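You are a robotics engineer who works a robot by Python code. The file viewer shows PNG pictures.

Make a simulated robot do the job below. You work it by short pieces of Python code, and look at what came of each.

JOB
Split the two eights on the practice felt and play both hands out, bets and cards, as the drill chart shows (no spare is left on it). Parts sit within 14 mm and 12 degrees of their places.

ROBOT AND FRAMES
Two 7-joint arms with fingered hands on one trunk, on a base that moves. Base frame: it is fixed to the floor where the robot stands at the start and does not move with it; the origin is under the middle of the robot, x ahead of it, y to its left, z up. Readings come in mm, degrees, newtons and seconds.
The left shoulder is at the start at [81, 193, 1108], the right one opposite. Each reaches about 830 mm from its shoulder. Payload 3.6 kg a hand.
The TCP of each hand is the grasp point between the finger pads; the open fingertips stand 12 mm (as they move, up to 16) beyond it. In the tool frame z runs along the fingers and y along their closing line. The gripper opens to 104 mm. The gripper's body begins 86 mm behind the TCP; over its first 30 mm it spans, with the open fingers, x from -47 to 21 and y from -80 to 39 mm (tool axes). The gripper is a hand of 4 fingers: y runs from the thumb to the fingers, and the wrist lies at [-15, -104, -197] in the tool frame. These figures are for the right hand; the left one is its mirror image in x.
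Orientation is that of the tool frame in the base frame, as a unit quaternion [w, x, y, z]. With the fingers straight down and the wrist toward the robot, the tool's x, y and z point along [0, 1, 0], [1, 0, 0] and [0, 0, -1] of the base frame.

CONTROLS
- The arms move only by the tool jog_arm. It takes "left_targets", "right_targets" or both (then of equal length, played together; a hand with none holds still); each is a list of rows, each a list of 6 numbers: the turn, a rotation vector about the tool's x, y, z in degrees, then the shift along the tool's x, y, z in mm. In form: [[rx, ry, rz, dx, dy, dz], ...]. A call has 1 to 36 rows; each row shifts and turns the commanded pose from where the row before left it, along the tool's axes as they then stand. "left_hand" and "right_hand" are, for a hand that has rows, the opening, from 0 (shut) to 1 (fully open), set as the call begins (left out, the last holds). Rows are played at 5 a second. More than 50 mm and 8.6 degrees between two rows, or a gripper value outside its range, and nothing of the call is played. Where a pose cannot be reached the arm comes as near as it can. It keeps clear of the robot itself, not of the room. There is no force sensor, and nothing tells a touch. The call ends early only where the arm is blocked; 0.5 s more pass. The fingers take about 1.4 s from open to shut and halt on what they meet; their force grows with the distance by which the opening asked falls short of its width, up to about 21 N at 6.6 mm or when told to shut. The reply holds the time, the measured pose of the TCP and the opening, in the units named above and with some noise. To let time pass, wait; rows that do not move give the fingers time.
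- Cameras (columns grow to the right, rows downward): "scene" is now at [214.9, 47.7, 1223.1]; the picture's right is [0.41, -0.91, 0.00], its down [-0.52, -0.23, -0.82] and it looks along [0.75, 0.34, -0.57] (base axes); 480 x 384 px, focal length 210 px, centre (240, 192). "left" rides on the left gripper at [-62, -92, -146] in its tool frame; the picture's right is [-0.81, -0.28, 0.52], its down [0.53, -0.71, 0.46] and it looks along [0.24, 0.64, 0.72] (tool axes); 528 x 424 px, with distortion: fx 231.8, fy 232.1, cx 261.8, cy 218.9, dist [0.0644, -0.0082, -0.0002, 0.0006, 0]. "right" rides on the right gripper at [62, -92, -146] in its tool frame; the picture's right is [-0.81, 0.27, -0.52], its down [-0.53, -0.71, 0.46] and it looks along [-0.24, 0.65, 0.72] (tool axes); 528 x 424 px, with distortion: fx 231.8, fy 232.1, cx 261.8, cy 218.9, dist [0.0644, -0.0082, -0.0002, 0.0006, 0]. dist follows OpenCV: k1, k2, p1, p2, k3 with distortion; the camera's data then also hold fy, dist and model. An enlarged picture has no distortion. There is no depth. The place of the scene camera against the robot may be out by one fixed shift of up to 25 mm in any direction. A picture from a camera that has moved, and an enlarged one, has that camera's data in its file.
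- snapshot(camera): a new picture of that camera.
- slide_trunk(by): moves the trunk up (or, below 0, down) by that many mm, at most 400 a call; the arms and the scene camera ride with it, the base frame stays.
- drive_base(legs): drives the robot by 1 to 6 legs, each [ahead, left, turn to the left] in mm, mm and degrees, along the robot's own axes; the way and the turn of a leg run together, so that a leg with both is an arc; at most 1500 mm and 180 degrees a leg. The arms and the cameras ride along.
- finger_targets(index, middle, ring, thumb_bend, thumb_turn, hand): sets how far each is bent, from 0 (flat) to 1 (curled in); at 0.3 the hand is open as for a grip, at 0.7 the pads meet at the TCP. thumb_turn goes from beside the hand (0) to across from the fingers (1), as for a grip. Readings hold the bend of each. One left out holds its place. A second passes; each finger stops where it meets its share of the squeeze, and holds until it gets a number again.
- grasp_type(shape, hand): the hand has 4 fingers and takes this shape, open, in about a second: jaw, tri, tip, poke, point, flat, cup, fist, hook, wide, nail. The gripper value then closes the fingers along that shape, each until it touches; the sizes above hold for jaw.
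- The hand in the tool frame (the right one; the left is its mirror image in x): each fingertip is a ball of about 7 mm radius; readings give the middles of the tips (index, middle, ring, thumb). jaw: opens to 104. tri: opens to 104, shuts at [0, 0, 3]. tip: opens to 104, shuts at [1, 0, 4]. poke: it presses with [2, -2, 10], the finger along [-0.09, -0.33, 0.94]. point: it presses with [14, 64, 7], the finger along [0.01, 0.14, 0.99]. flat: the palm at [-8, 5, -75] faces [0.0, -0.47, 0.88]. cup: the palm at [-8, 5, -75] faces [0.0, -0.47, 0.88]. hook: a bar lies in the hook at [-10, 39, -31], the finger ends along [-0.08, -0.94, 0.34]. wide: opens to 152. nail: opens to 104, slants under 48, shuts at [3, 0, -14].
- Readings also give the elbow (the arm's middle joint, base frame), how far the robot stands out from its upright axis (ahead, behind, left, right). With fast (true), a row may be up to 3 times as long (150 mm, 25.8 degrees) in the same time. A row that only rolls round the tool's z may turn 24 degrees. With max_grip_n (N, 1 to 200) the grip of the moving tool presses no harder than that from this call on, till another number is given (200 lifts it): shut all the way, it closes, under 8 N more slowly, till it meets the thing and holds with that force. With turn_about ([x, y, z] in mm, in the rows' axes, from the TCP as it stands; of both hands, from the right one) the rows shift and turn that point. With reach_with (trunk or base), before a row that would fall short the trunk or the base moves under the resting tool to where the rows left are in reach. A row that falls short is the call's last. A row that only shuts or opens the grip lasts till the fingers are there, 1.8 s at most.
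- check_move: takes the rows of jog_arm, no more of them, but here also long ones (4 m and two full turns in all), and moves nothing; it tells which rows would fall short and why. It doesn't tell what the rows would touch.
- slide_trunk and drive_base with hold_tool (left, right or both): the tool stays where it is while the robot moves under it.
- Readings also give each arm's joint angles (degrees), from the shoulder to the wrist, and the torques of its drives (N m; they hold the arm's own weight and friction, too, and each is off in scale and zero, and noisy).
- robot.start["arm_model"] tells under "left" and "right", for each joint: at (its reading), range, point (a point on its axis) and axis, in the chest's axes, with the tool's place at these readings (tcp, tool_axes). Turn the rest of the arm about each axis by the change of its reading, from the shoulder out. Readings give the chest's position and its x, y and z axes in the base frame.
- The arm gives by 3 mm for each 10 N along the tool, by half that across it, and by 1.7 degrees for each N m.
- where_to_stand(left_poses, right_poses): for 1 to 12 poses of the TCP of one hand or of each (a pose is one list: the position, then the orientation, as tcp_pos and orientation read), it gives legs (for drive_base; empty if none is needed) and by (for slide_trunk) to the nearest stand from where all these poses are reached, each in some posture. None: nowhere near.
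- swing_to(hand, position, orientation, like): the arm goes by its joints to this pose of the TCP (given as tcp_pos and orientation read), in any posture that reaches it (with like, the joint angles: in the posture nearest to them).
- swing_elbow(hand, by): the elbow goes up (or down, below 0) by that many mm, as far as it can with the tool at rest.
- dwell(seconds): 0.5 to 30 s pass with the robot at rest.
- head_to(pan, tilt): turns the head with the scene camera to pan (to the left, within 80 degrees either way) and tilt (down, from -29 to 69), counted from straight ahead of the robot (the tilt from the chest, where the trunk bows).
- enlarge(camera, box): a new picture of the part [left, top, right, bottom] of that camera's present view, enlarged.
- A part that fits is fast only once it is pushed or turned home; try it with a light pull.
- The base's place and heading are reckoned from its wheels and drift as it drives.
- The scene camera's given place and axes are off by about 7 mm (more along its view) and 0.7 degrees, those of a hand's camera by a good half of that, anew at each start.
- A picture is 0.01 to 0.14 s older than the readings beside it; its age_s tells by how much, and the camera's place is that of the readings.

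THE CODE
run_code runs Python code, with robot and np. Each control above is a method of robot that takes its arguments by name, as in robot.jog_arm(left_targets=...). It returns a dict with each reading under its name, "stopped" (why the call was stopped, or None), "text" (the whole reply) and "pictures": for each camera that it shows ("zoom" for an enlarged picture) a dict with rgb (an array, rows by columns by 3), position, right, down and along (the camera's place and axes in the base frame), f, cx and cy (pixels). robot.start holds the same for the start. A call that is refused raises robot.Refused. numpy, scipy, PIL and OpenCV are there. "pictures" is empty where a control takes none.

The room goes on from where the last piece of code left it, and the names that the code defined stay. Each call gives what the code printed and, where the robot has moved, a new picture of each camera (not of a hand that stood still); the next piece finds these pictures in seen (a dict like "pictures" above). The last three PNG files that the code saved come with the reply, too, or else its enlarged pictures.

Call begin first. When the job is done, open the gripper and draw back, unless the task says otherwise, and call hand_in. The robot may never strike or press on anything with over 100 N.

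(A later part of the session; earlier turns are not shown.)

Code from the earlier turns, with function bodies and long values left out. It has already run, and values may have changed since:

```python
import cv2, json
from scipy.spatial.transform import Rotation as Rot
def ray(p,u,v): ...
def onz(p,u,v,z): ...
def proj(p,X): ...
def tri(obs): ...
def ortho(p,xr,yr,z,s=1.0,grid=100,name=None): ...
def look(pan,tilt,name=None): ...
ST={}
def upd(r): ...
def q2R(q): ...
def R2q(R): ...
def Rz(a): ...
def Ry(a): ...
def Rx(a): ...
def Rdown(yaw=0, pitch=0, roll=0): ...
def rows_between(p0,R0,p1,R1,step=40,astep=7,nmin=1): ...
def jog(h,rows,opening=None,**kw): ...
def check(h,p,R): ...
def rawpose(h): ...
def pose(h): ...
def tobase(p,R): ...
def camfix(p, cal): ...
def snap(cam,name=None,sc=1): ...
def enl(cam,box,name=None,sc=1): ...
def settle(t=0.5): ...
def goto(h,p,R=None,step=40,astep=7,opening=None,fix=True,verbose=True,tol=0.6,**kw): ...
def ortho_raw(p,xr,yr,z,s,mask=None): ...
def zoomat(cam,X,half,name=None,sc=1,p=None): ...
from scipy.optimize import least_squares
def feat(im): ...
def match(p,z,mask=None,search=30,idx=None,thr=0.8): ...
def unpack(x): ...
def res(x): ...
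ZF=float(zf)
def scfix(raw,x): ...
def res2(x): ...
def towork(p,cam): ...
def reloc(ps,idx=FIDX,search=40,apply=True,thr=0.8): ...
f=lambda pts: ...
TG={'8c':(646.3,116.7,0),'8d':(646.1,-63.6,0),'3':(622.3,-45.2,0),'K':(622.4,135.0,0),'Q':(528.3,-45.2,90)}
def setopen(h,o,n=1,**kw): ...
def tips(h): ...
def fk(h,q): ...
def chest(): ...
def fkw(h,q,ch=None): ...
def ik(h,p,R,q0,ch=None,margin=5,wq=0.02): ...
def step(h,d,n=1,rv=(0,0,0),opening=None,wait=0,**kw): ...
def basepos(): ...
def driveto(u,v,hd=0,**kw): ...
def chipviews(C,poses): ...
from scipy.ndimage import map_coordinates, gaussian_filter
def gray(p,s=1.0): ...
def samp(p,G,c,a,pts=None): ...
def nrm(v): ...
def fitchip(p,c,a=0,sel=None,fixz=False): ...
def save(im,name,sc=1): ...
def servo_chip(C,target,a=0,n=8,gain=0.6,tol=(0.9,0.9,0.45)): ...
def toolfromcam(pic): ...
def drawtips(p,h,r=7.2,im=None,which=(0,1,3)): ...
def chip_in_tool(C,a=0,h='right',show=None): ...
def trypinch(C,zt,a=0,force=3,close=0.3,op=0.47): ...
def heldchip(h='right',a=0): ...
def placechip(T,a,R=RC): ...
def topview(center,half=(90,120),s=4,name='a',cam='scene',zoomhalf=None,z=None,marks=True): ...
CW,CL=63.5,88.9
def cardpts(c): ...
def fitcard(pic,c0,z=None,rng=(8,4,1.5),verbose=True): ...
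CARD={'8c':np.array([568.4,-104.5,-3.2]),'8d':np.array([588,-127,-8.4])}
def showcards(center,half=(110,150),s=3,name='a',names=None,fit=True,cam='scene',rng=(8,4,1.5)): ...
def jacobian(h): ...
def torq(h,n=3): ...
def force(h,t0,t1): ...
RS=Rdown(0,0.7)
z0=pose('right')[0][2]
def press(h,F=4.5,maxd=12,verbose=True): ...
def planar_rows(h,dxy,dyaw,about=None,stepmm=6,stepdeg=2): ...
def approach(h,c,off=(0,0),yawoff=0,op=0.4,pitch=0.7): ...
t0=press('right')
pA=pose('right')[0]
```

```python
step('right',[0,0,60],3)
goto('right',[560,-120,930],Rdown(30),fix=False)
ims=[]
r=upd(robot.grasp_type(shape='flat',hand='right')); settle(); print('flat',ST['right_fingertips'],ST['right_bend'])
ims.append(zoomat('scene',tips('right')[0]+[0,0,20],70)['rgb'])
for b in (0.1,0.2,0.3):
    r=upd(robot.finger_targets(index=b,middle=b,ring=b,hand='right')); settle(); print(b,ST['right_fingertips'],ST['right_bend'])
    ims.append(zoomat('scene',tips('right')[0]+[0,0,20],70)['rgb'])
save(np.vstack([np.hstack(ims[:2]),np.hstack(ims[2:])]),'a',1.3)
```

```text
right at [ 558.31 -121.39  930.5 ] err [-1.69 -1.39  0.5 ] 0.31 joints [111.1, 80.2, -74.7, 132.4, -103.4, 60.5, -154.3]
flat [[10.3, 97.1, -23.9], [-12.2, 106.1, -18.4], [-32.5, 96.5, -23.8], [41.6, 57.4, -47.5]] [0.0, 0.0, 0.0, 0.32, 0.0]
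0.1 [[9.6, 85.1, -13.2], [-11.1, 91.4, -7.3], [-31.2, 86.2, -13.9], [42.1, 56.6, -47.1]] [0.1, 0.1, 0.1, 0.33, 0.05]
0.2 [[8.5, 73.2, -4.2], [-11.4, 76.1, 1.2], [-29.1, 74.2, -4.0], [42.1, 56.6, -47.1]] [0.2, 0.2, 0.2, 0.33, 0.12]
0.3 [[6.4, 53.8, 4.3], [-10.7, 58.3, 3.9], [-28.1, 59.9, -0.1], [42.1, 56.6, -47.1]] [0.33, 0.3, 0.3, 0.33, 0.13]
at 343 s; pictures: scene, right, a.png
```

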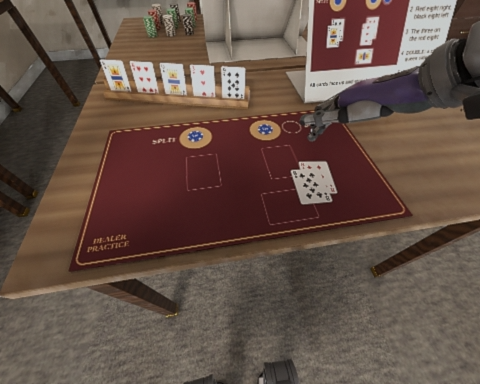

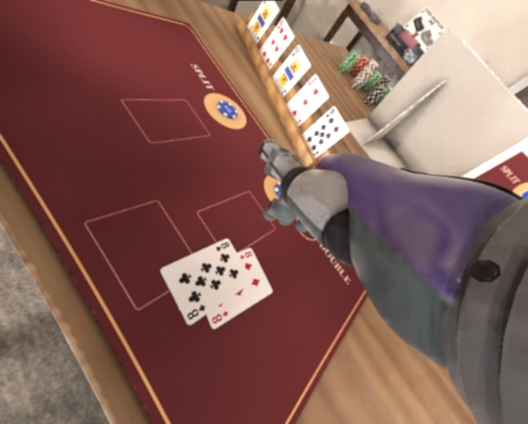

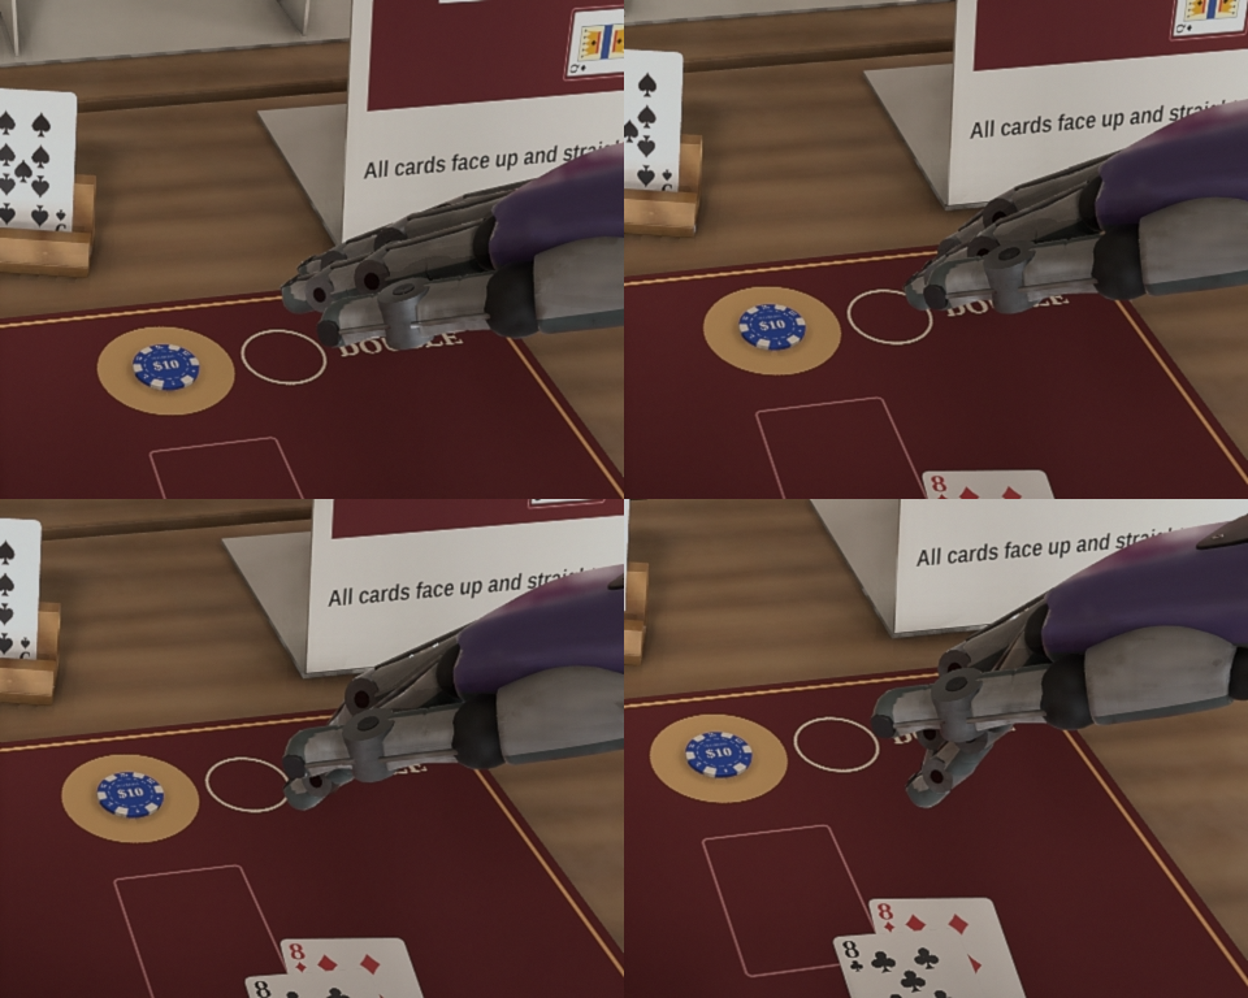

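```python
def padshape(h):
    upd(robot.grasp_type(shape='flat',hand=h)); upd(robot.finger_targets(index=0.15,middle=0.0,ring=0.15,hand=h)); settle()
    print(ST[h+'_fingertips'])
padshape('right')
driveto(-10,110)
robot.head_to(pan=-8,tilt=45); settle(); reloc([snap('scene')])
PADC={'right':np.array([-10.5,79.5,-8.6]),'left':np.array([10.5,79.5,-8.6])}
def padgoto(h,xy,z,yaw,pitch=0,**kw):
    R=Rdown(yaw,pitch); return goto(h,np.array([xy[0],xy[1],z])-R@PADC[h],R,fix=False,**kw)
def padpos(h):
    p,R=pose(h); return p+R@PADC[h]
def approach(h,c,off=(0,0),yawoff=0):
    xy=np.array(c[:2])+Rz(c[2])[:2,:2]@np.array(off,float)
    p=padpos(h)
    if p[2]<848: step(h,[0,0,852-p[2]],2)
    padgoto(h,xy,852,c[2]+yawoff,verbose=False)
    padgoto(h,xy,839,c[2]+yawoff,step=8)
approach('right',CARD['8c'],(-29,2))
t0=press('right',F=3.5,maxd=16); print(padpos('right'),tips('right'))
zS=zoomat('scene',[570,-90,830],45,'a',2)
```

```text
[[8.4, 79.5, -8.1], [-11.0, 105.4, -18.6], [-30.0, 80.6, -8.7], [42.1, 56.6, -47.1]]
drive None (array([ -5.16, 106.22]), np.float64(-0.08229380697811273))
reloc n 4 shift at centre [-0.86  0.22] yaw -0.02 rms 0.14
right at [460.75 -86.64 828.3 ] err [ 0.35 -2.06 -2.1 ] 0.2 joints [97.6, 63.8, -81.4, 132.1, -142.8, 76.6, -103.0]
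pressed 6.0 [-1.54 -0.13 -2.73] [462.31 -84.75 822.  ]
[ 540.8  -100.7   831.48] [[ 538.48  -82.38  828.63]
 [ 566.48 -103.01  841.78]
 [ 540.63 -121.75  833.9 ]
 [ 521.09  -46.8   869.96]]
at 361 s; pictures: scene, right, left, a.png
```

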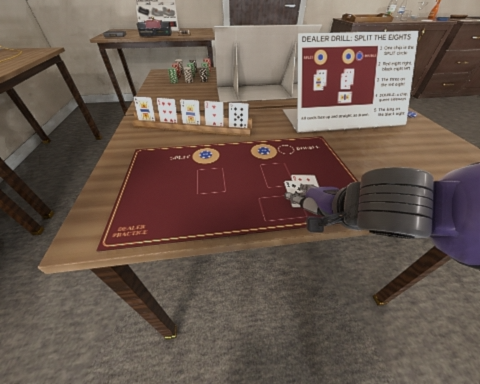

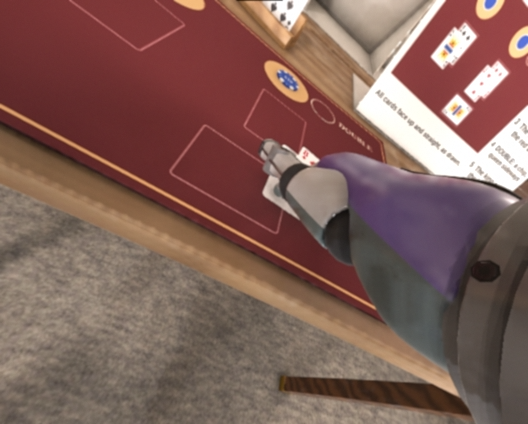

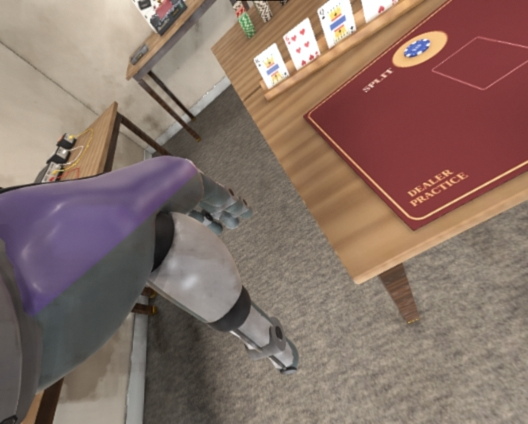

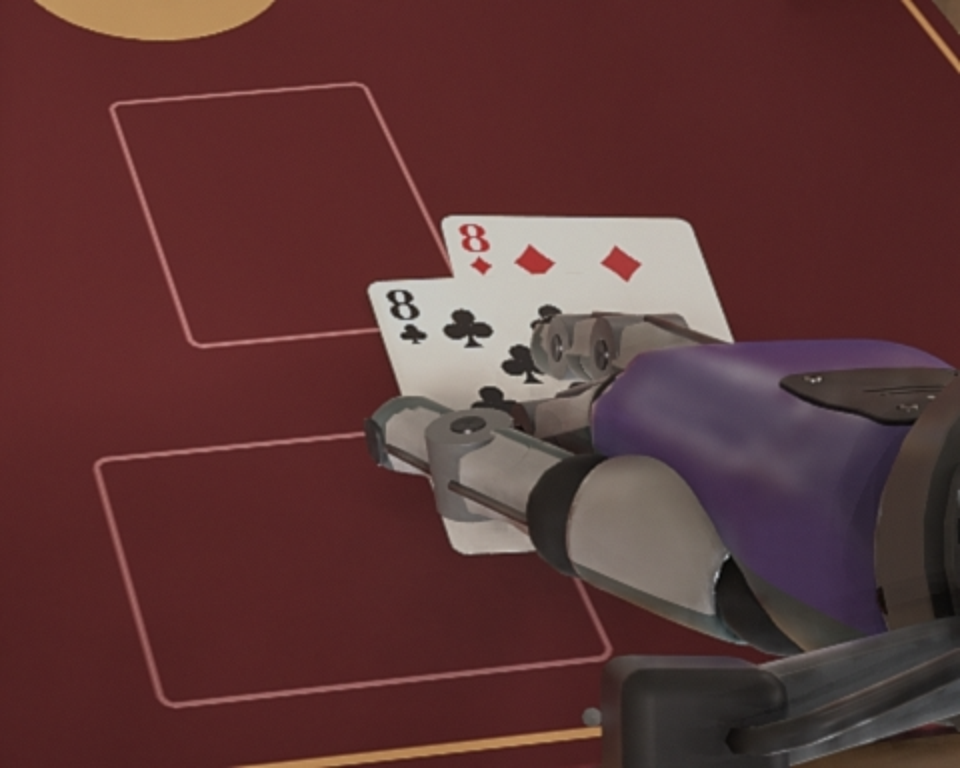

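```python
print(ST['right_fingertips'],ST['right_bend'])
step('right',[0,0,-1.5]); print(force('right',t0,torq('right')),ST['right_fingertips'],ST['right_bend'])
pA=padpos('right')
jog('right',planar_rows('right',(0,40),0)); settle()
print(padpos('right')-pA,force('right',t0,torq('right')),ST['right_fingertips'])
zS=zoomat('scene',[570,-80,830],45,'a',2)
```

```text
[[7.6, 75.9, -5.7], [-11.0, 105.4, -18.6], [-31.5, 80.8, -11.1], [42.1, 56.6, -47.1]] [0.19, 0.0, 0.14, 0.34, 0.06]
[-1.22 -0.25 -3.05] [[8.1, 79.0, -8.2], [-11.0, 105.4, -18.6], [-30.1, 81.2, -10.0], [42.1, 56.6, -47.1]] [0.16, 0.0, 0.15, 0.34, 0.06]
[-2.78 41.99 -2.73] [-1.91  0.85 -2.03] [[9.9, 80.3, -8.9], [-11.0, 105.4, -18.6], [-32.6, 80.9, -9.1], [42.1, 56.6, -47.1]]
at 367 s; pictures: scene, right, a.png
```

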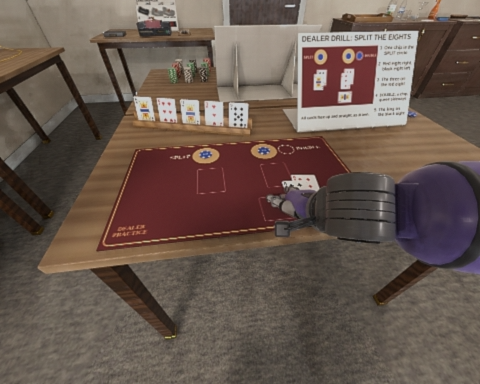

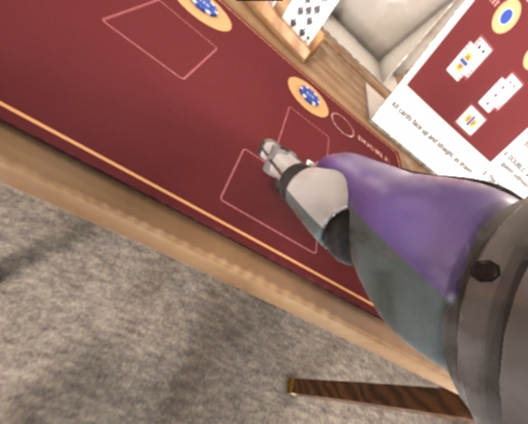

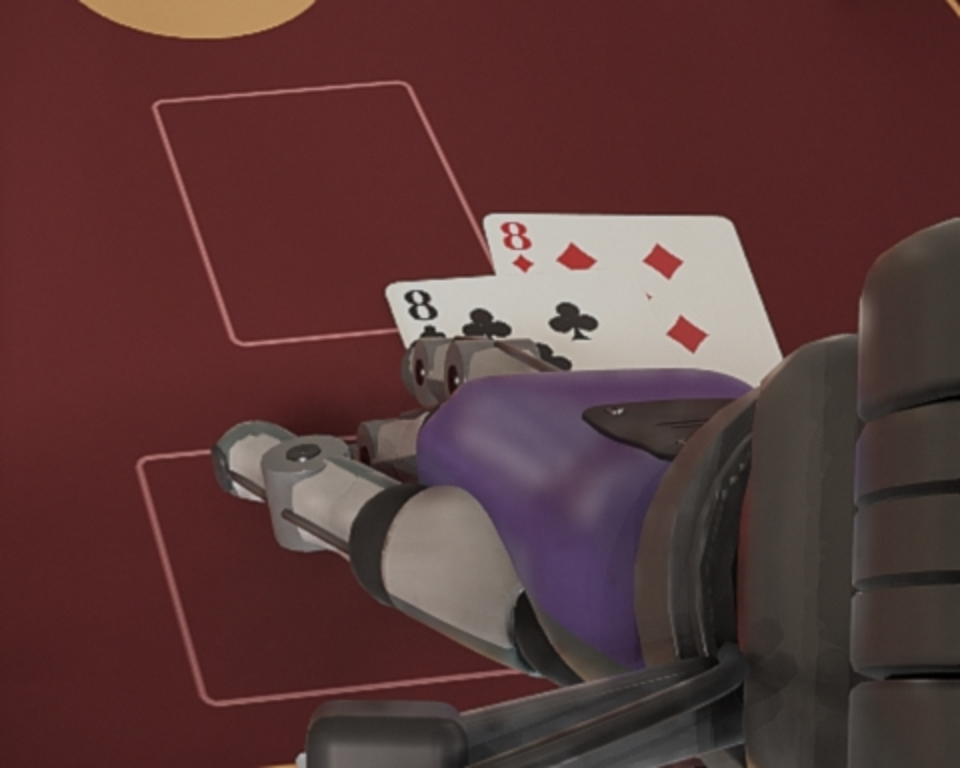

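```python
step('right',[0,0,30],3)
padgoto('right',(580,-260),900,0)
zz=showcards((590,-80),names=['8c','8d'])
print(pose('left'),ST['left_joint angles'])
```

```text
right at [ 501.29 -251.5   894.2 ] err [ 0.79 -2.    2.8 ] 0.53 joints [102.9, 82.8, -73.2, 114.1, -114.5, 57.9, -142.3]
8c card [567.43 -98.72  -1.77] edge pts 75 of 138
   off target [ -78.87 -215.42   -1.77]
8d card [ 587.95 -126.67   -8.74] edge pts 76 of 138
   off target [-58.15 -63.07  -8.74]
(array([ 421.83,  490.93, 1019.2 ]), array([[ 0.01,  1.  ,  0.  ],
       [ 1.  , -0.01,  0.  ],
       [ 0.  ,  0.  , -1.  ]])) [-34.8, 84.8, 90.3, 123.3, 83.7, -78.1, 28.4]
at 370 s; pictures: scene, right, a.png
```

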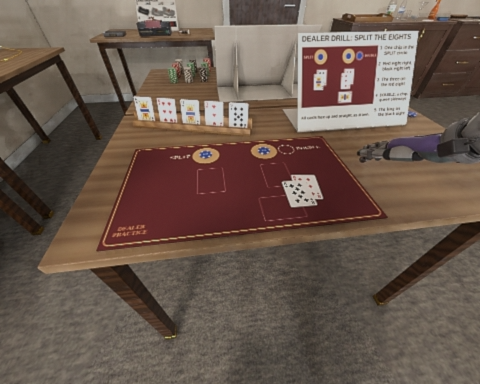

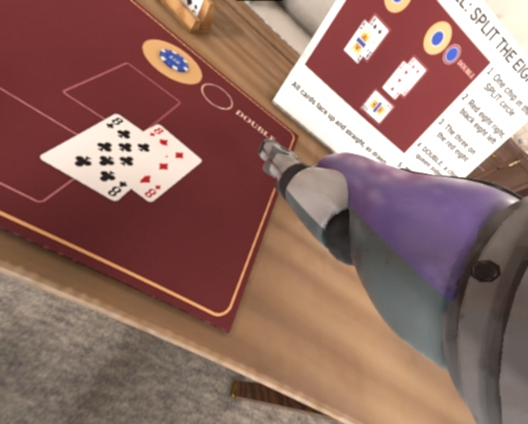

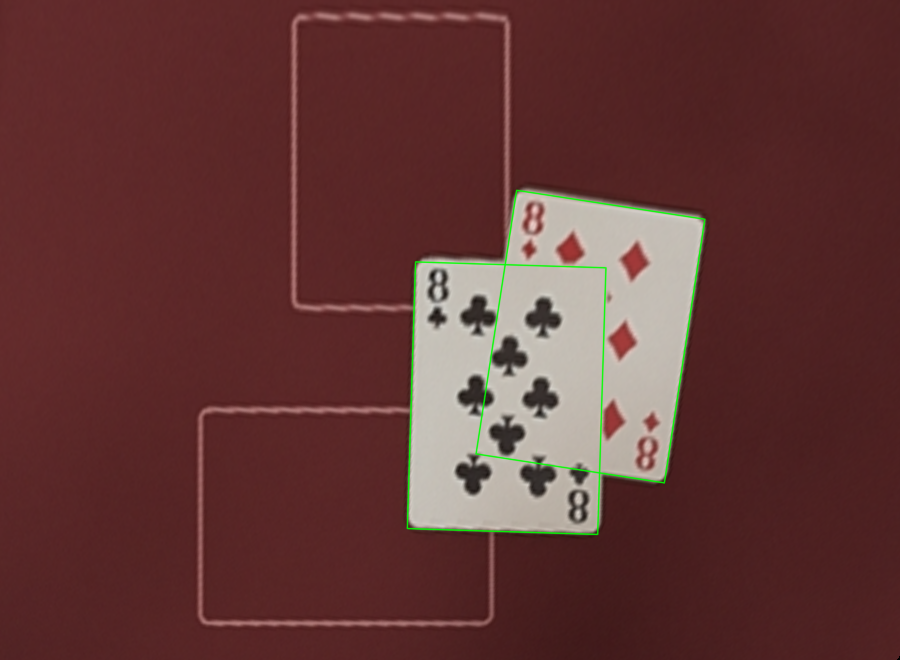

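```python
upd(robot.grasp_type(shape='tip',hand='left'))
RL=Rdown(-55,25)
print(check('left',[590,210,880],RL))
goto('left',[520,330,960],Rdown(-30,10),opening=0.1,fix=False)
goto('left',[590,210,870],RL,fix=False)
approach('right',CARD['8c'],(-10,-3))
zL=zoomat('left',[560,-100,835],45,'a',2); print(zL['position'],padpos('right'))
```

```text
every row is in reach
left fingertips at the last pose, as now bent (base frame): [[566.0, 298.0, 903.0], [516.0, 355.0, 921.0], [521.0, 372.0, 926.0], [486.0, 370.0, 853.0]]
left at [521.09 329.25 958.6 ] err [ 1.09 -0.75 -1.4 ] 0.21 joints [-44.7, 106.3, 79.2, 118.9, 78.6, -45.1, 21.7]
left at [588.43 210.24 871.3 ] err [-1.57  0.24  1.3 ] 0.26 joints [-64.5, 126.3, 79.9, 96.3, 120.2, -16.5, -40.0]
right at [477.68 -89.32 829.1 ] err [-0.52 -0.86 -1.3 ] 0.5 joints [100.2, 62.7, -82.3, 128.1, -140.2, 74.1, -107.1]
[453.81 287.87 960.96] [ 556.77 -102.74  837.37]
at 379 s; pictures: scene, right, left, a.png
```

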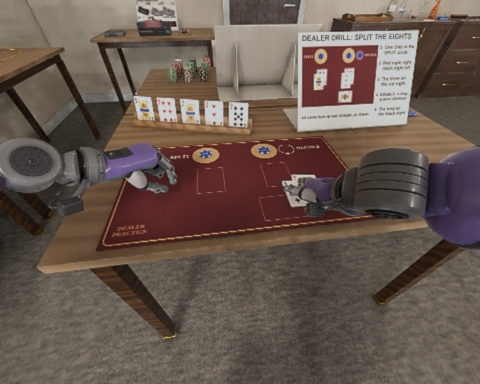

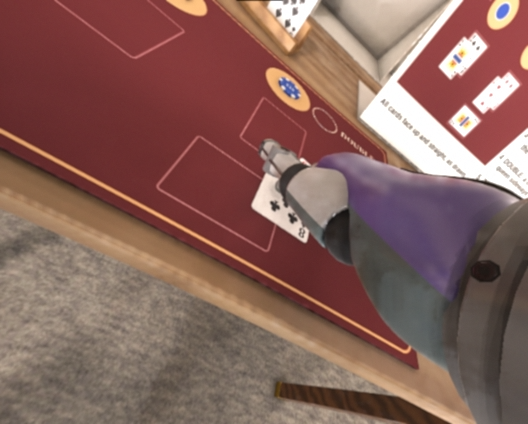

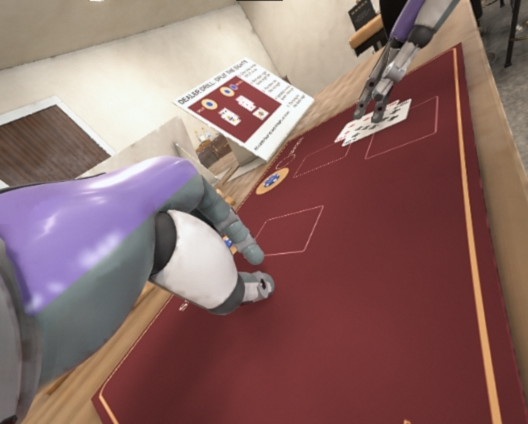

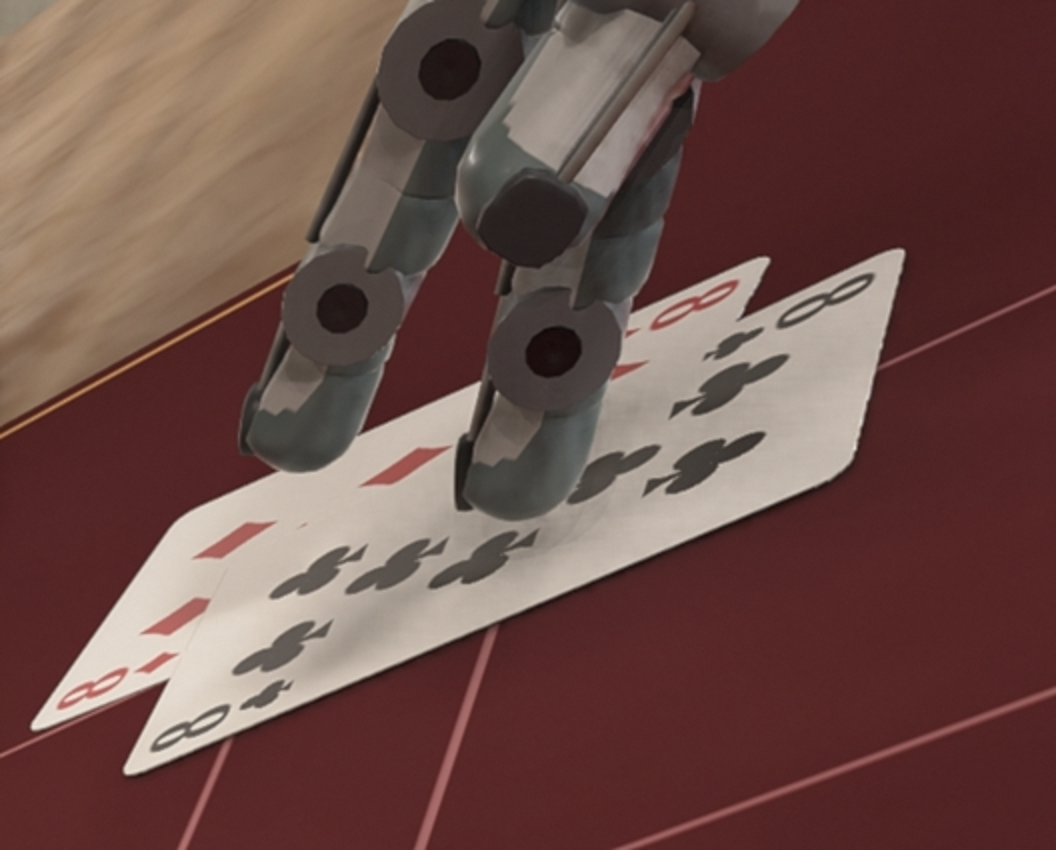

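```python
def side(X,half=40,rot=25):
    z=zoomat('left',X,half); return z
def cardL(n,z=None):
    z=z or zoomat('left',[CARD[n][0],CARD[n][1],ZF],60)
    return fitcard(z,CARD[n],verbose=False,rng=(8,4,1.5))
print(cardL('8c'),CARD['8c'])
step('right',[0,0,-2]); t0=torq('right'); ims=[]
for i in range(6):
    step('right',[0,0,-1]); f=force('right',t0,torq('right',2)); a=padpos('right'); c0=cardL('8c')
    if -f[2]>0.3 or a[2]<833:
        step('right',[0,5,0],3); f2=force('right',t0,torq('right',2)); c1=cardL('8c'); CARD['8c']=c1
        print(i,'z',a[2].round(1),f,'hand moved',padpos('right')-a,'card moved',c1-c0,f2,ST['right_fingertips'][0],ST['right_fingertips'][2])
        ims.append(side(padpos('right'),30)['rgb'])
    else: print(i,'z',a[2].round(1),f)
ims=(ims+[ims[-1]*0]*6)[:6]
save(np.vstack([np.hstack(ims[:3]),np.hstack(ims[3:])]),'a')
```

```text
[567.71 -99.55  -1.88] [567.43 -98.72  -1.77]
0 z 832.5 [ 0.03  0.1  -0.13] hand moved [-0.09  4.95 -0.4 ] card moved [-0.01 -0.12  0.04] [0.05 0.   0.03] [8.2, 79.3, -7.8] [-30.4, 80.1, -9.2]
1 z 831.6 [ 0.06  0.09 -0.27] hand moved [0.47 3.38 0.3 ] card moved [0.1  0.01 0.28] [-0.07 -0.16  0.08] [8.2, 79.3, -7.8] [-30.4, 80.1, -9.2]
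2 z 831.3 [-0.19  0.01  0.23] hand moved [-2.87  4.44 -1.  ] card moved [ 0.   -0.08  0.02] [-0.29 -0.1   0.53] [8.8, 79.9, -9.0] [-30.4, 80.1, -9.2]
3 z 829.1 [-0.67 -0.15 -2.14] hand moved [0.29 4.46 0.41] card moved [0.57 1.38 2.78] [-1.38 -0.05 -1.57] [9.2, 82.6, -9.8] [-30.3, 80.3, -9.3]
4 z 830.7 [-1.24  0.41 -1.89] hand moved [-0.14  5.06 -0.33] card moved [0.47 0.88 0.08] [-1.66  0.58 -1.45] [8.0, 80.4, -8.6] [-30.4, 79.9, -8.3]
5 z 827.5 [-1.03 -0.22 -2.13] hand moved [0.18 4.76 2.1 ] card moved [0.03 0.08 0.01] [-1.71  0.45 -1.15] [8.7, 81.1, -9.9] [-29.4, 80.8, -9.5]
at 403 s; pictures: scene, right, a.png
```

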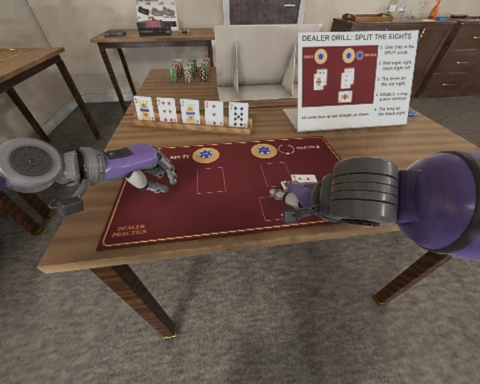

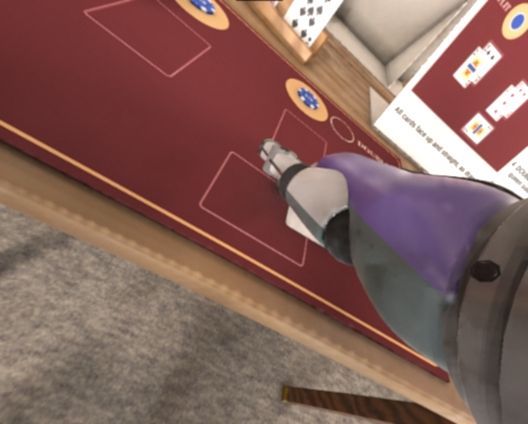

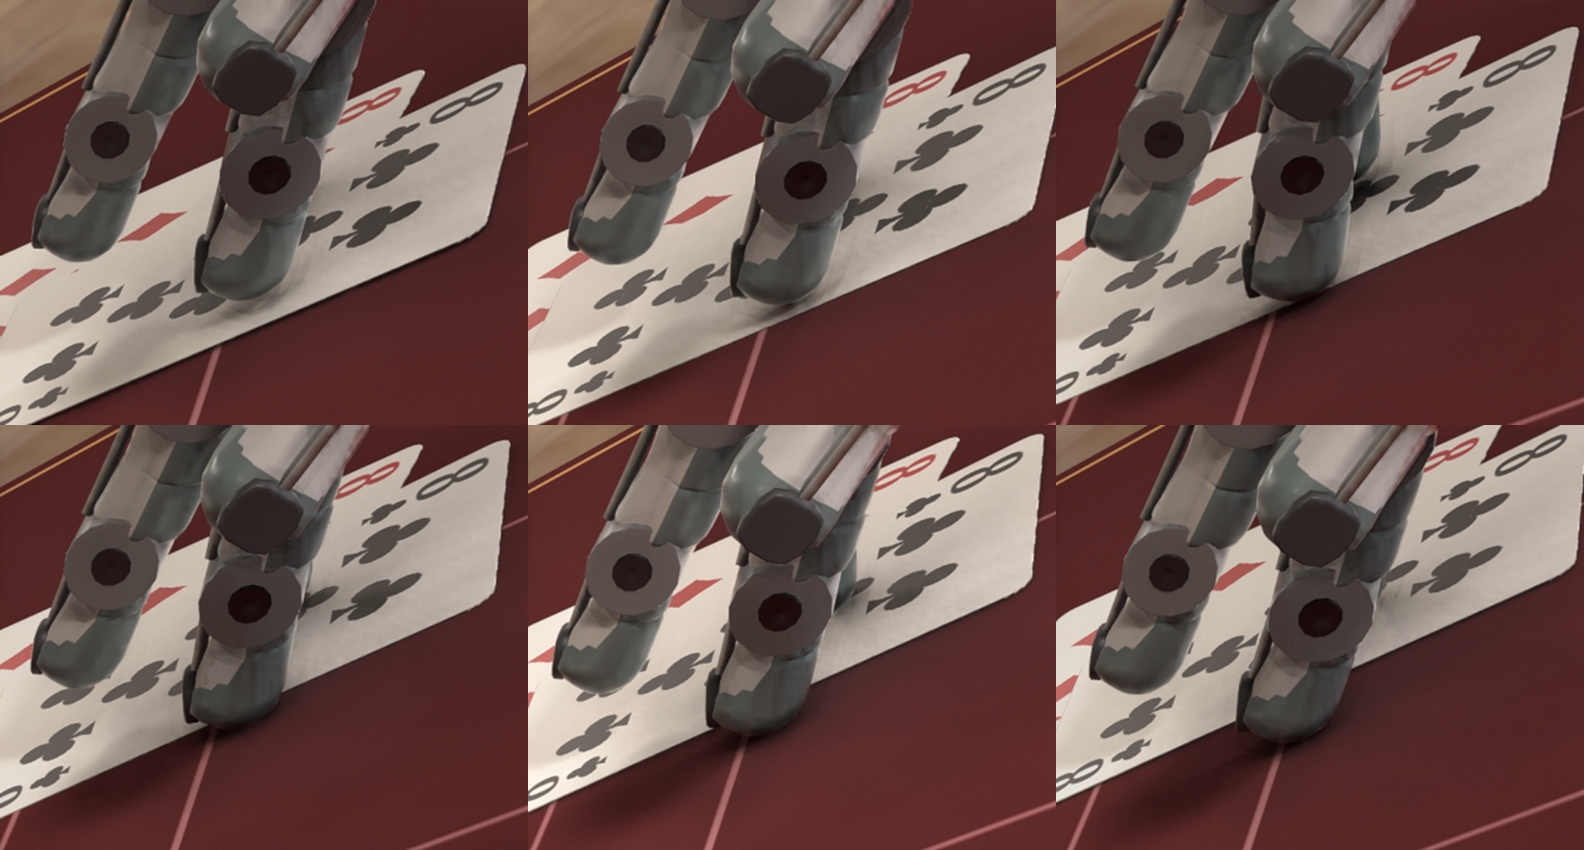

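```python
step('right',[0,0,15],2)
upd(robot.finger_targets(index=0.15,middle=0.0,ring=0.0,hand='right')); settle()
PADC['right']=np.array([8.7,79.5,-8.5])
CARD['8c']=cardL('8c'); print(CARD['8c'])
approach('right',CARD['8c'],(-5,-8))
step('right',[0,0,-4],2); t0=torq('right'); ims=[]
for i in range(9):
    step('right',[0,0,-1]); f=force('right',t0,torq('right',2)); a=padpos('right'); c0=cardL('8c')
    if -f[2]>0.5:
        step('right',[0,4,0],3); f2=force('right',t0,torq('right',2)); c1=cardL('8c'); CARD['8c']=c1
        print(i,'z',a[2].round(1),f,'hand moved',padpos('right')-a,'card moved',c1-c0,f2,ST['right_fingertips'][0])
        ims.append(side(padpos('right'),30)['rgb'])
    else: print(i,'z',a[2].round(1),f)
ims=(ims+[ims[-1]*0]*6)[:6]
save(np.vstack([np.hstack(ims[:3]),np.hstack(ims[3:])]),'a')
```

```text
[567.05 -98.79   1.87]
right at [ 483.12 -116.85  832.  ] err [-0.02  1.39  1.5 ] 0.45 joints [99.1, 68.2, -80.1, 126.2, -136.2, 66.9, -116.1]
0 z 834.1 [ 0.08 -0.09 -0.11]
1 z 834.7 [ 0.06 -0.02  0.05]
2 z 833.1 [ 0.24  0.1  -0.24]
3 z 834.6 [-0.05  0.08  0.13]
4 z 832.6 [ 0.01  0.05 -0.19]
5 z 832.1 [-0.32  0.02  0.08]
6 z 832.4 [-1.12 -0.15 -2.58] hand moved [ 0.3   3.61 -0.58] card moved [0.1  0.21 1.14] [-1.1   0.05 -2.59] [9.4, 75.8, -7.1]
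7 z 827.2 [-0.41  0.03 -0.22]
8 z 826.7 [-0.12 -0.04  0.28]
at 427 s; pictures: scene, right, a.png
```

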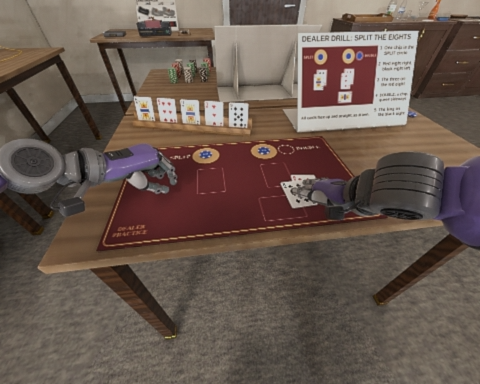

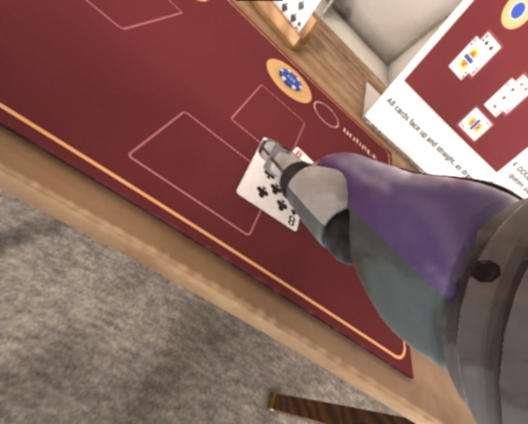

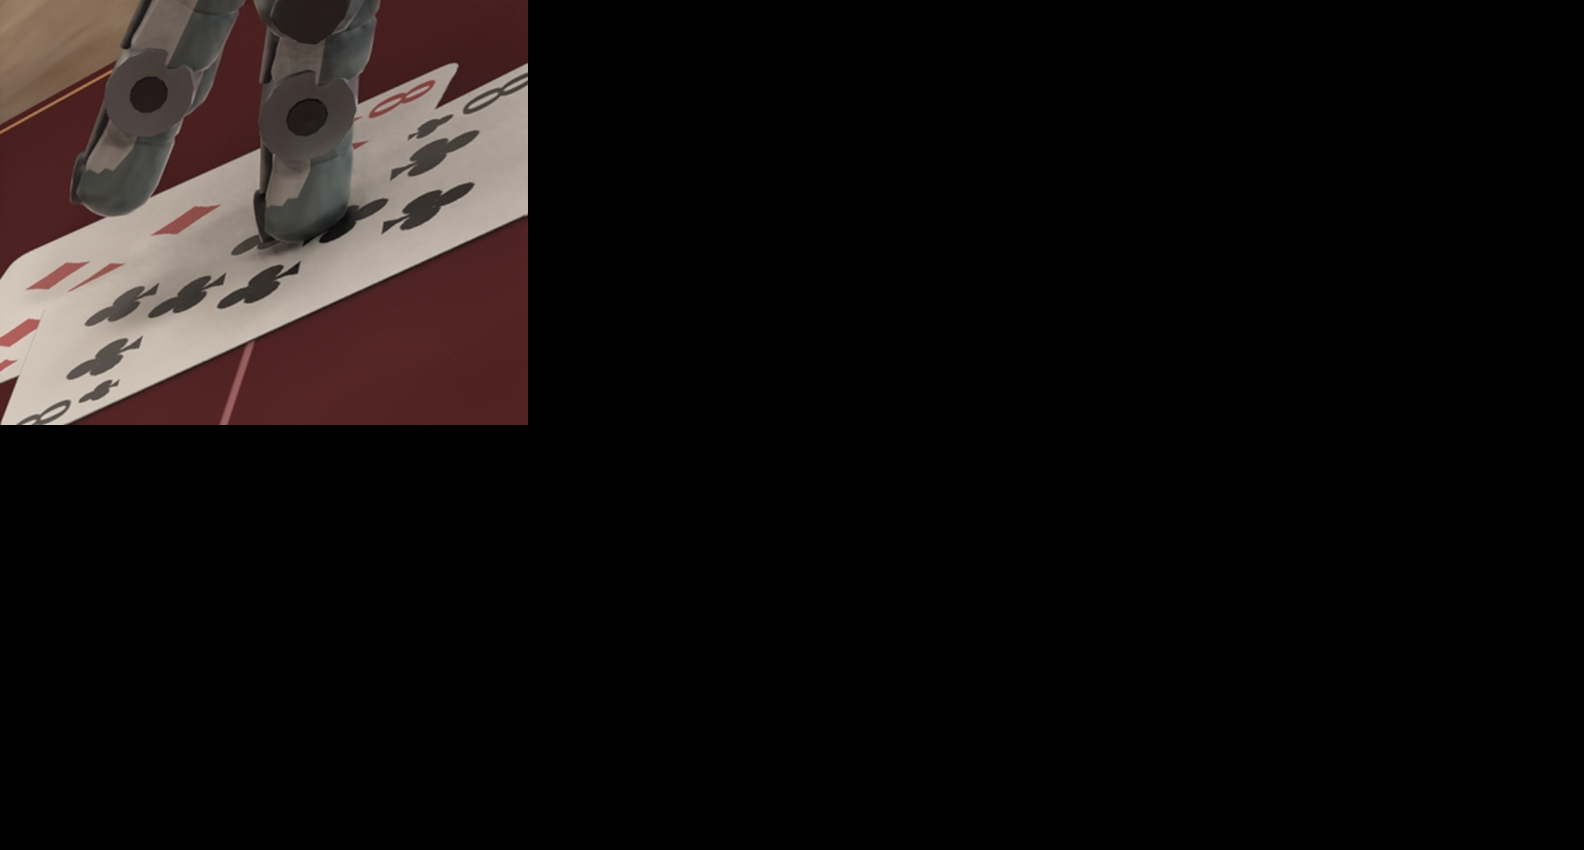

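```python
print(ST['right_fingertips'],ST['right_bend'],tips('right')[0],force('right',t0,torq('right')))
z=side(padpos('right'),30); save(drawtips(z,'right',which=(0,1)),'a',2)
print(cardL('8c'))
```

```text
[[8.6, 88.3, -15.1], [-11.0, 105.4, -18.6], [-31.9, 96.9, -23.3], [41.1, 56.3, -46.9]] [0.07, 0.0, 0.0, 0.7, 0.0] [ 569.99 -101.96  833.29] [0.02 0.05 0.11]
[ 567.4  -100.63    2.91]
at 428 s; pictures: scene, a.png
```

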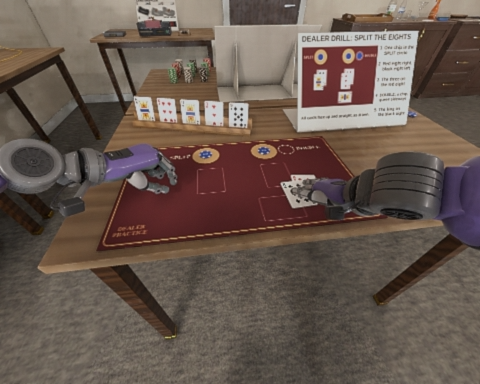

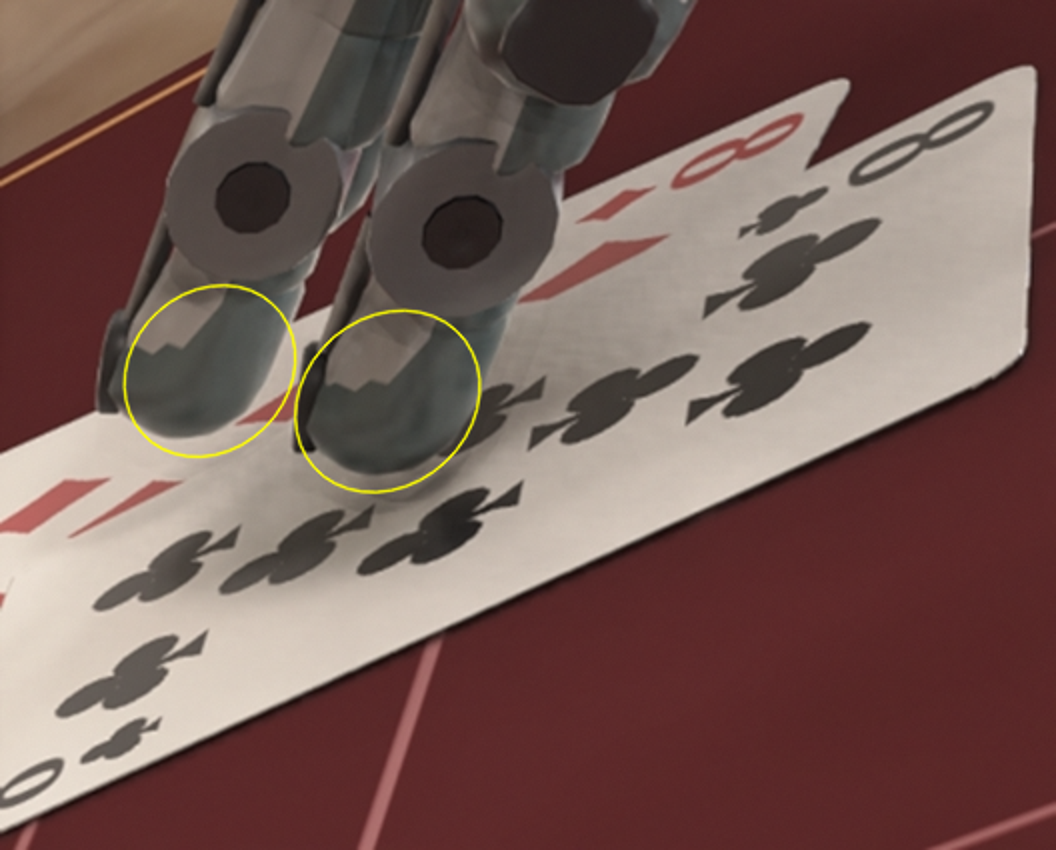

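```python
step('right',[0,0,20],2)
upd(robot.grasp_type(shape='flat',hand='right')); settle(); print(ST['right_fingertips'])
PADC['right']=np.array([-11.5,106,-18.4])
def approach(h,c,off=(0,0),yawoff=0,pitch=12,z=837):
    xy=np.array(c[:2])+Rz(c[2])[:2,:2]@np.array(off,float)
    p=padpos(h)
    if p[2]<848: step(h,[0,0,852-p[2]],2)
    padgoto(h,xy,852,c[2]+yawoff,pitch,verbose=False)
    padgoto(h,xy,z,c[2]+yawoff,pitch,step=8)
CARD['8c']=cardL('8c')
approach('right',CARD['8c'],(0,-5))
step('right',[0,0,-2],2); t0=torq('right'); ims=[]
for i in range(9):
    step('right',[0,0,-1]); f=force('right',t0,torq('right',2)); a=padpos('right'); c0=cardL('8c')
    if a[2]<833.5:
        step('right',[0,4,0],3); f2=force('right',t0,torq('right',2)); c1=cardL('8c'); CARD['8c']=c1
        print(i,'z',a[2].round(1),f,'hand moved',padpos('right')-a,'card moved',c1-c0,f2,ST['right_fingertips'][1])
        ims.append(side(padpos('right'),30)['rgb'])
        if -f[2]>5: break
    else: print(i,'z',a[2].round(1),f)
ims=(ims[-6:]+[ims[-1]*0]*6)[:6]
save(np.vstack([np.hstack(ims[:3]),np.hstack(ims[3:])]),'a')
```

```text
[[11.2, 93.0, -21.0], [-11.0, 105.4, -18.6], [-31.9, 96.9, -23.3], [41.1, 56.3, -46.9]]
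right at [467.92 -98.26 796.  ] err [ 0.57  0.76 -0.96] 0.45 joints [39.4, 51.7, -26.0, 132.5, -163.7, 69.5, -132.2]
0 z 832.1 [ 0.12  0.1  -0.17] hand moved [1.26 4.12 3.1 ] card moved [-0.11  0.03 -0.03] [ 0.35 -0.17 -0.22] [-11.0, 105.4, -18.6]
1 z 831.9 [-0.23 -0.29  0.44] hand moved [1.02 2.81 0.06] card moved [-0.05 -0.18 -0.05] [ 0.58  0.04 -0.42] [-11.0, 105.4, -18.6]
2 z 831.7 [ 0.09 -0.16  0.12] hand moved [-0.43  3.9  -1.2 ] card moved [-0.02  1.28  0.9 ] [ 0.15 -0.3   0.18] [-11.0, 105.4, -18.6]
3 z 830.4 [ 0.25 -0.29  0.06] hand moved [-1.23  2.17  0.64] card moved [-0.13  0.33  0.25] [ 0.54 -0.43 -0.1 ] [-11.0, 105.4, -18.6]
4 z 830.2 [ 0.25 -0.38 -0.21] hand moved [0.23 3.06 0.28] card moved [ 0.04 -0.05  0.07] [ 0.64 -0.31 -0.38] [-10.6, 106.5, -19.8]
5 z 829.2 [ 0.71 -0.38 -0.58] hand moved [ 1.4   4.01 -0.26] card moved [1.28 1.27 0.97] [ 0.54 -0.4  -0.23] [-9.7, 106.7, -19.6]
6 z 828.6 [ 0.66 -0.34 -0.87] hand moved [-0.41  5.33  0.4 ] card moved [-0.12 -0.04  0.24] [ 0.18 -0.79 -0.66] [-11.0, 105.4, -18.3]
7 z 829.2 [ 0.19 -0.83 -0.34] hand moved [ 1.07  1.74 -1.12] card moved [0.21 0.67 0.14] [ 1.04 -0.09 -2.09] [-10.9, 106.0, -19.4]
8 z 828.9 [ 1.21 -0.36 -2.2 ] hand moved [-0.29  4.26  0.68] card moved [0.06 0.26 0.49] [ 0.74 -0.7  -0.58] [-10.8, 104.9, -18.0]
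at 469 s; pictures: scene, right, a.png
```

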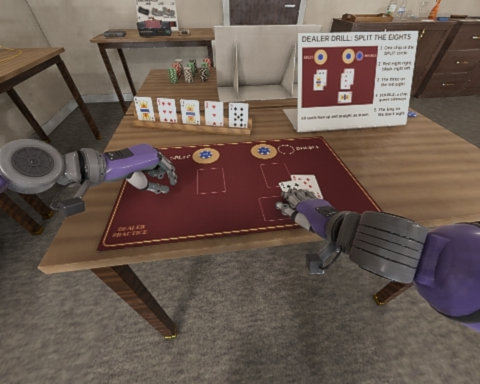

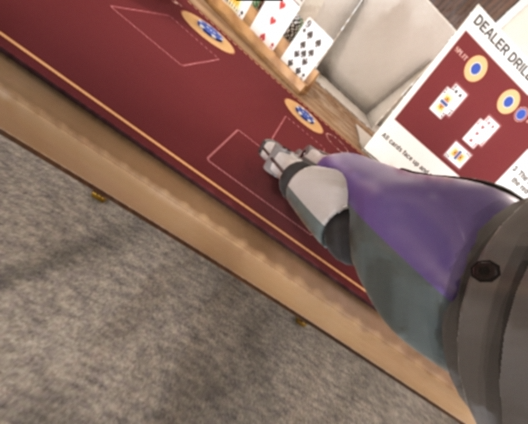

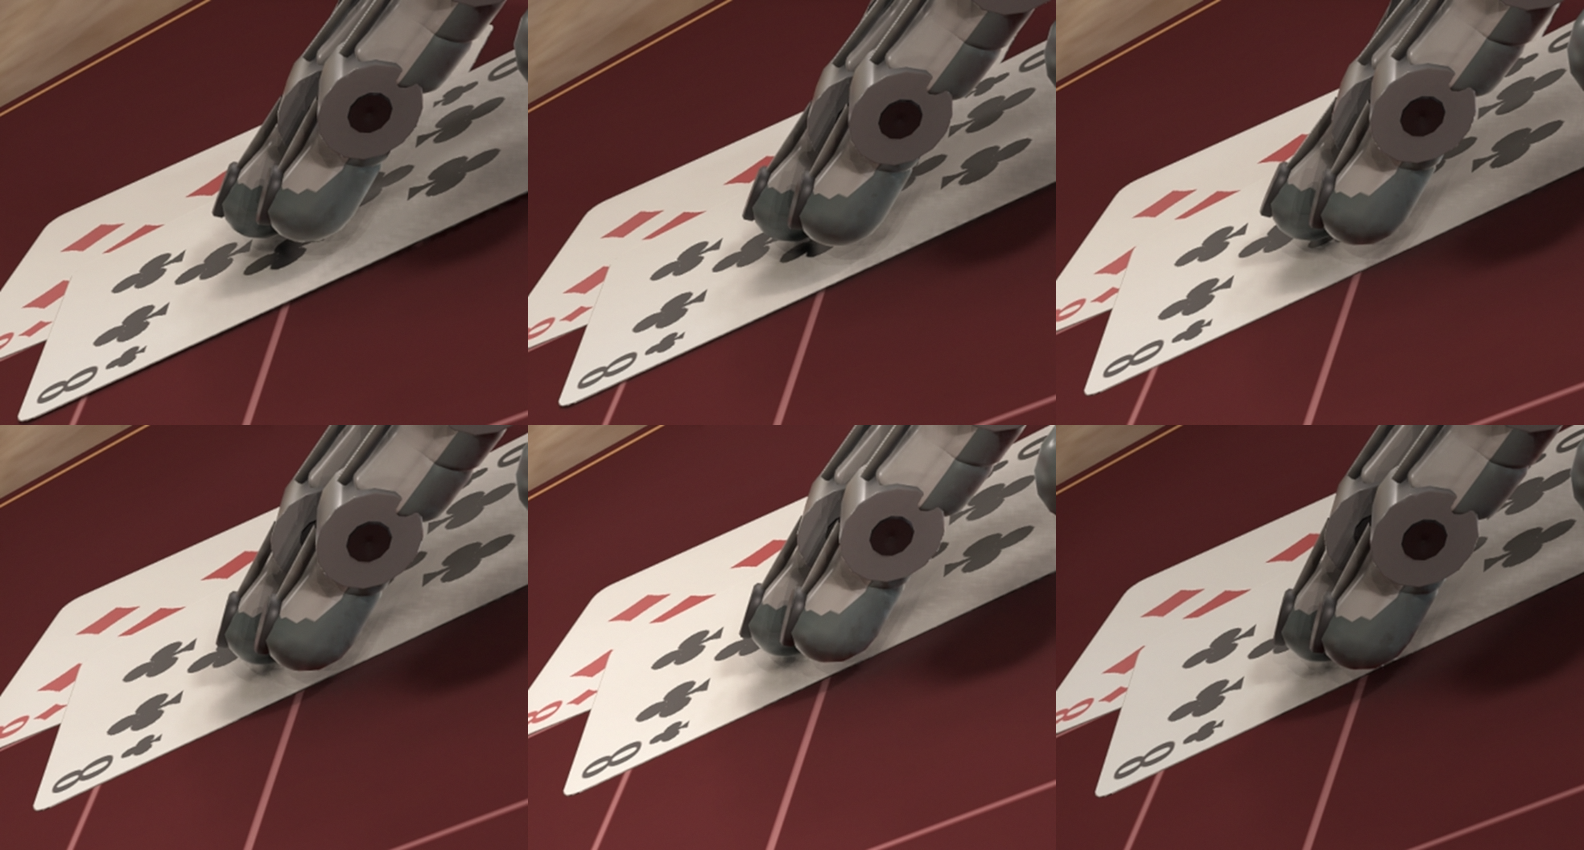

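```python
step('right',[0,0,15],2)
print(upd(robot.swing_elbow(hand='right',by=120))['stopped'],ST['right_joint angles'],ST['right_elbow'])
CARD['8c']=cardL('8c'); print(CARD['8c'])
approach('right',CARD['8c'],(0,-8),yawoff=10-CARD['8c'][2],pitch=8)
step('right',[0,0,-2],2); t0=torq('right'); ims=[]
step('right',[0,0,-5],3)
for i in range(4):
    step('right',[0,0,-2],2); f=force('right',t0,torq('right',2)); a=padpos('right'); c0=cardL('8c')
    step('right',[0,6,0],2); f2=force('right',t0,torq('right',2)); c1=cardL('8c'); CARD['8c']=c1
    print(i,'z',a[2].round(1),f,'hand moved',padpos('right')-a,'card moved',c1-c0,f2,ST['right_fingertips'][:3])
    ims.append(side(padpos('right'),30)['rgb'])
    if -f[2]>8: break
ims=(ims[-6:]+[ims[-1]*0]*6)[:4]
save(np.vstack([np.hstack(ims[:2]),np.hstack(ims[2:])]),'a',1.3)
```

```text
None [114.2, 63.1, -111.6, 132.7, -163.3, 63.1, -89.0] [302.2, -290.0, 1077.7]
[568.71 -97.68   4.94]
right at [ 467.31 -111.97  804.4 ] err [0.76 0.13 0.37] 0.32 joints [118.5, 72.6, -112.8, 130.7, -154.7, 49.6, -104.5]
0 z 827.2 [-0.49 -0.07  0.26] hand moved [0.16 6.69 1.15] card moved [-0.87  1.87  0.04] [-0.78 -0.26 -0.87] [[11.7, 95.5, -25.0], [-9.9, 106.6, -19.5], [-31.9, 96.9, -23.3]]
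1 z 828.1 [-2.49 -0.94 -0.74] hand moved [1.59 3.31 1.34] card moved [0.85 0.64 0.14] [-1.84  0.26 -2.34] [[11.7, 95.5, -25.0], [-11.3, 105.2, -20.7], [-31.9, 96.9, -23.3]]
2 z 826.9 [-2.74 -0.38 -3.86] hand moved [0.42 5.56 0.98] card moved [0.39 0.71 0.12] [-2.39 -0.24 -2.57] [[12.5, 95.7, -24.0], [-11.4, 106.8, -20.3], [-33.2, 97.5, -23.7]]
3 z 827.2 [-3.15  0.3  -4.47] hand moved [ 0.45  6.44 -0.32] card moved [0.12 0.14 0.02] [-3.6   1.3  -5.62] [[12.5, 95.7, -24.0], [-10.8, 105.7, -19.6], [-33.2, 97.5, -23.7]]
at 493 s; pictures: scene, right, a.png
```

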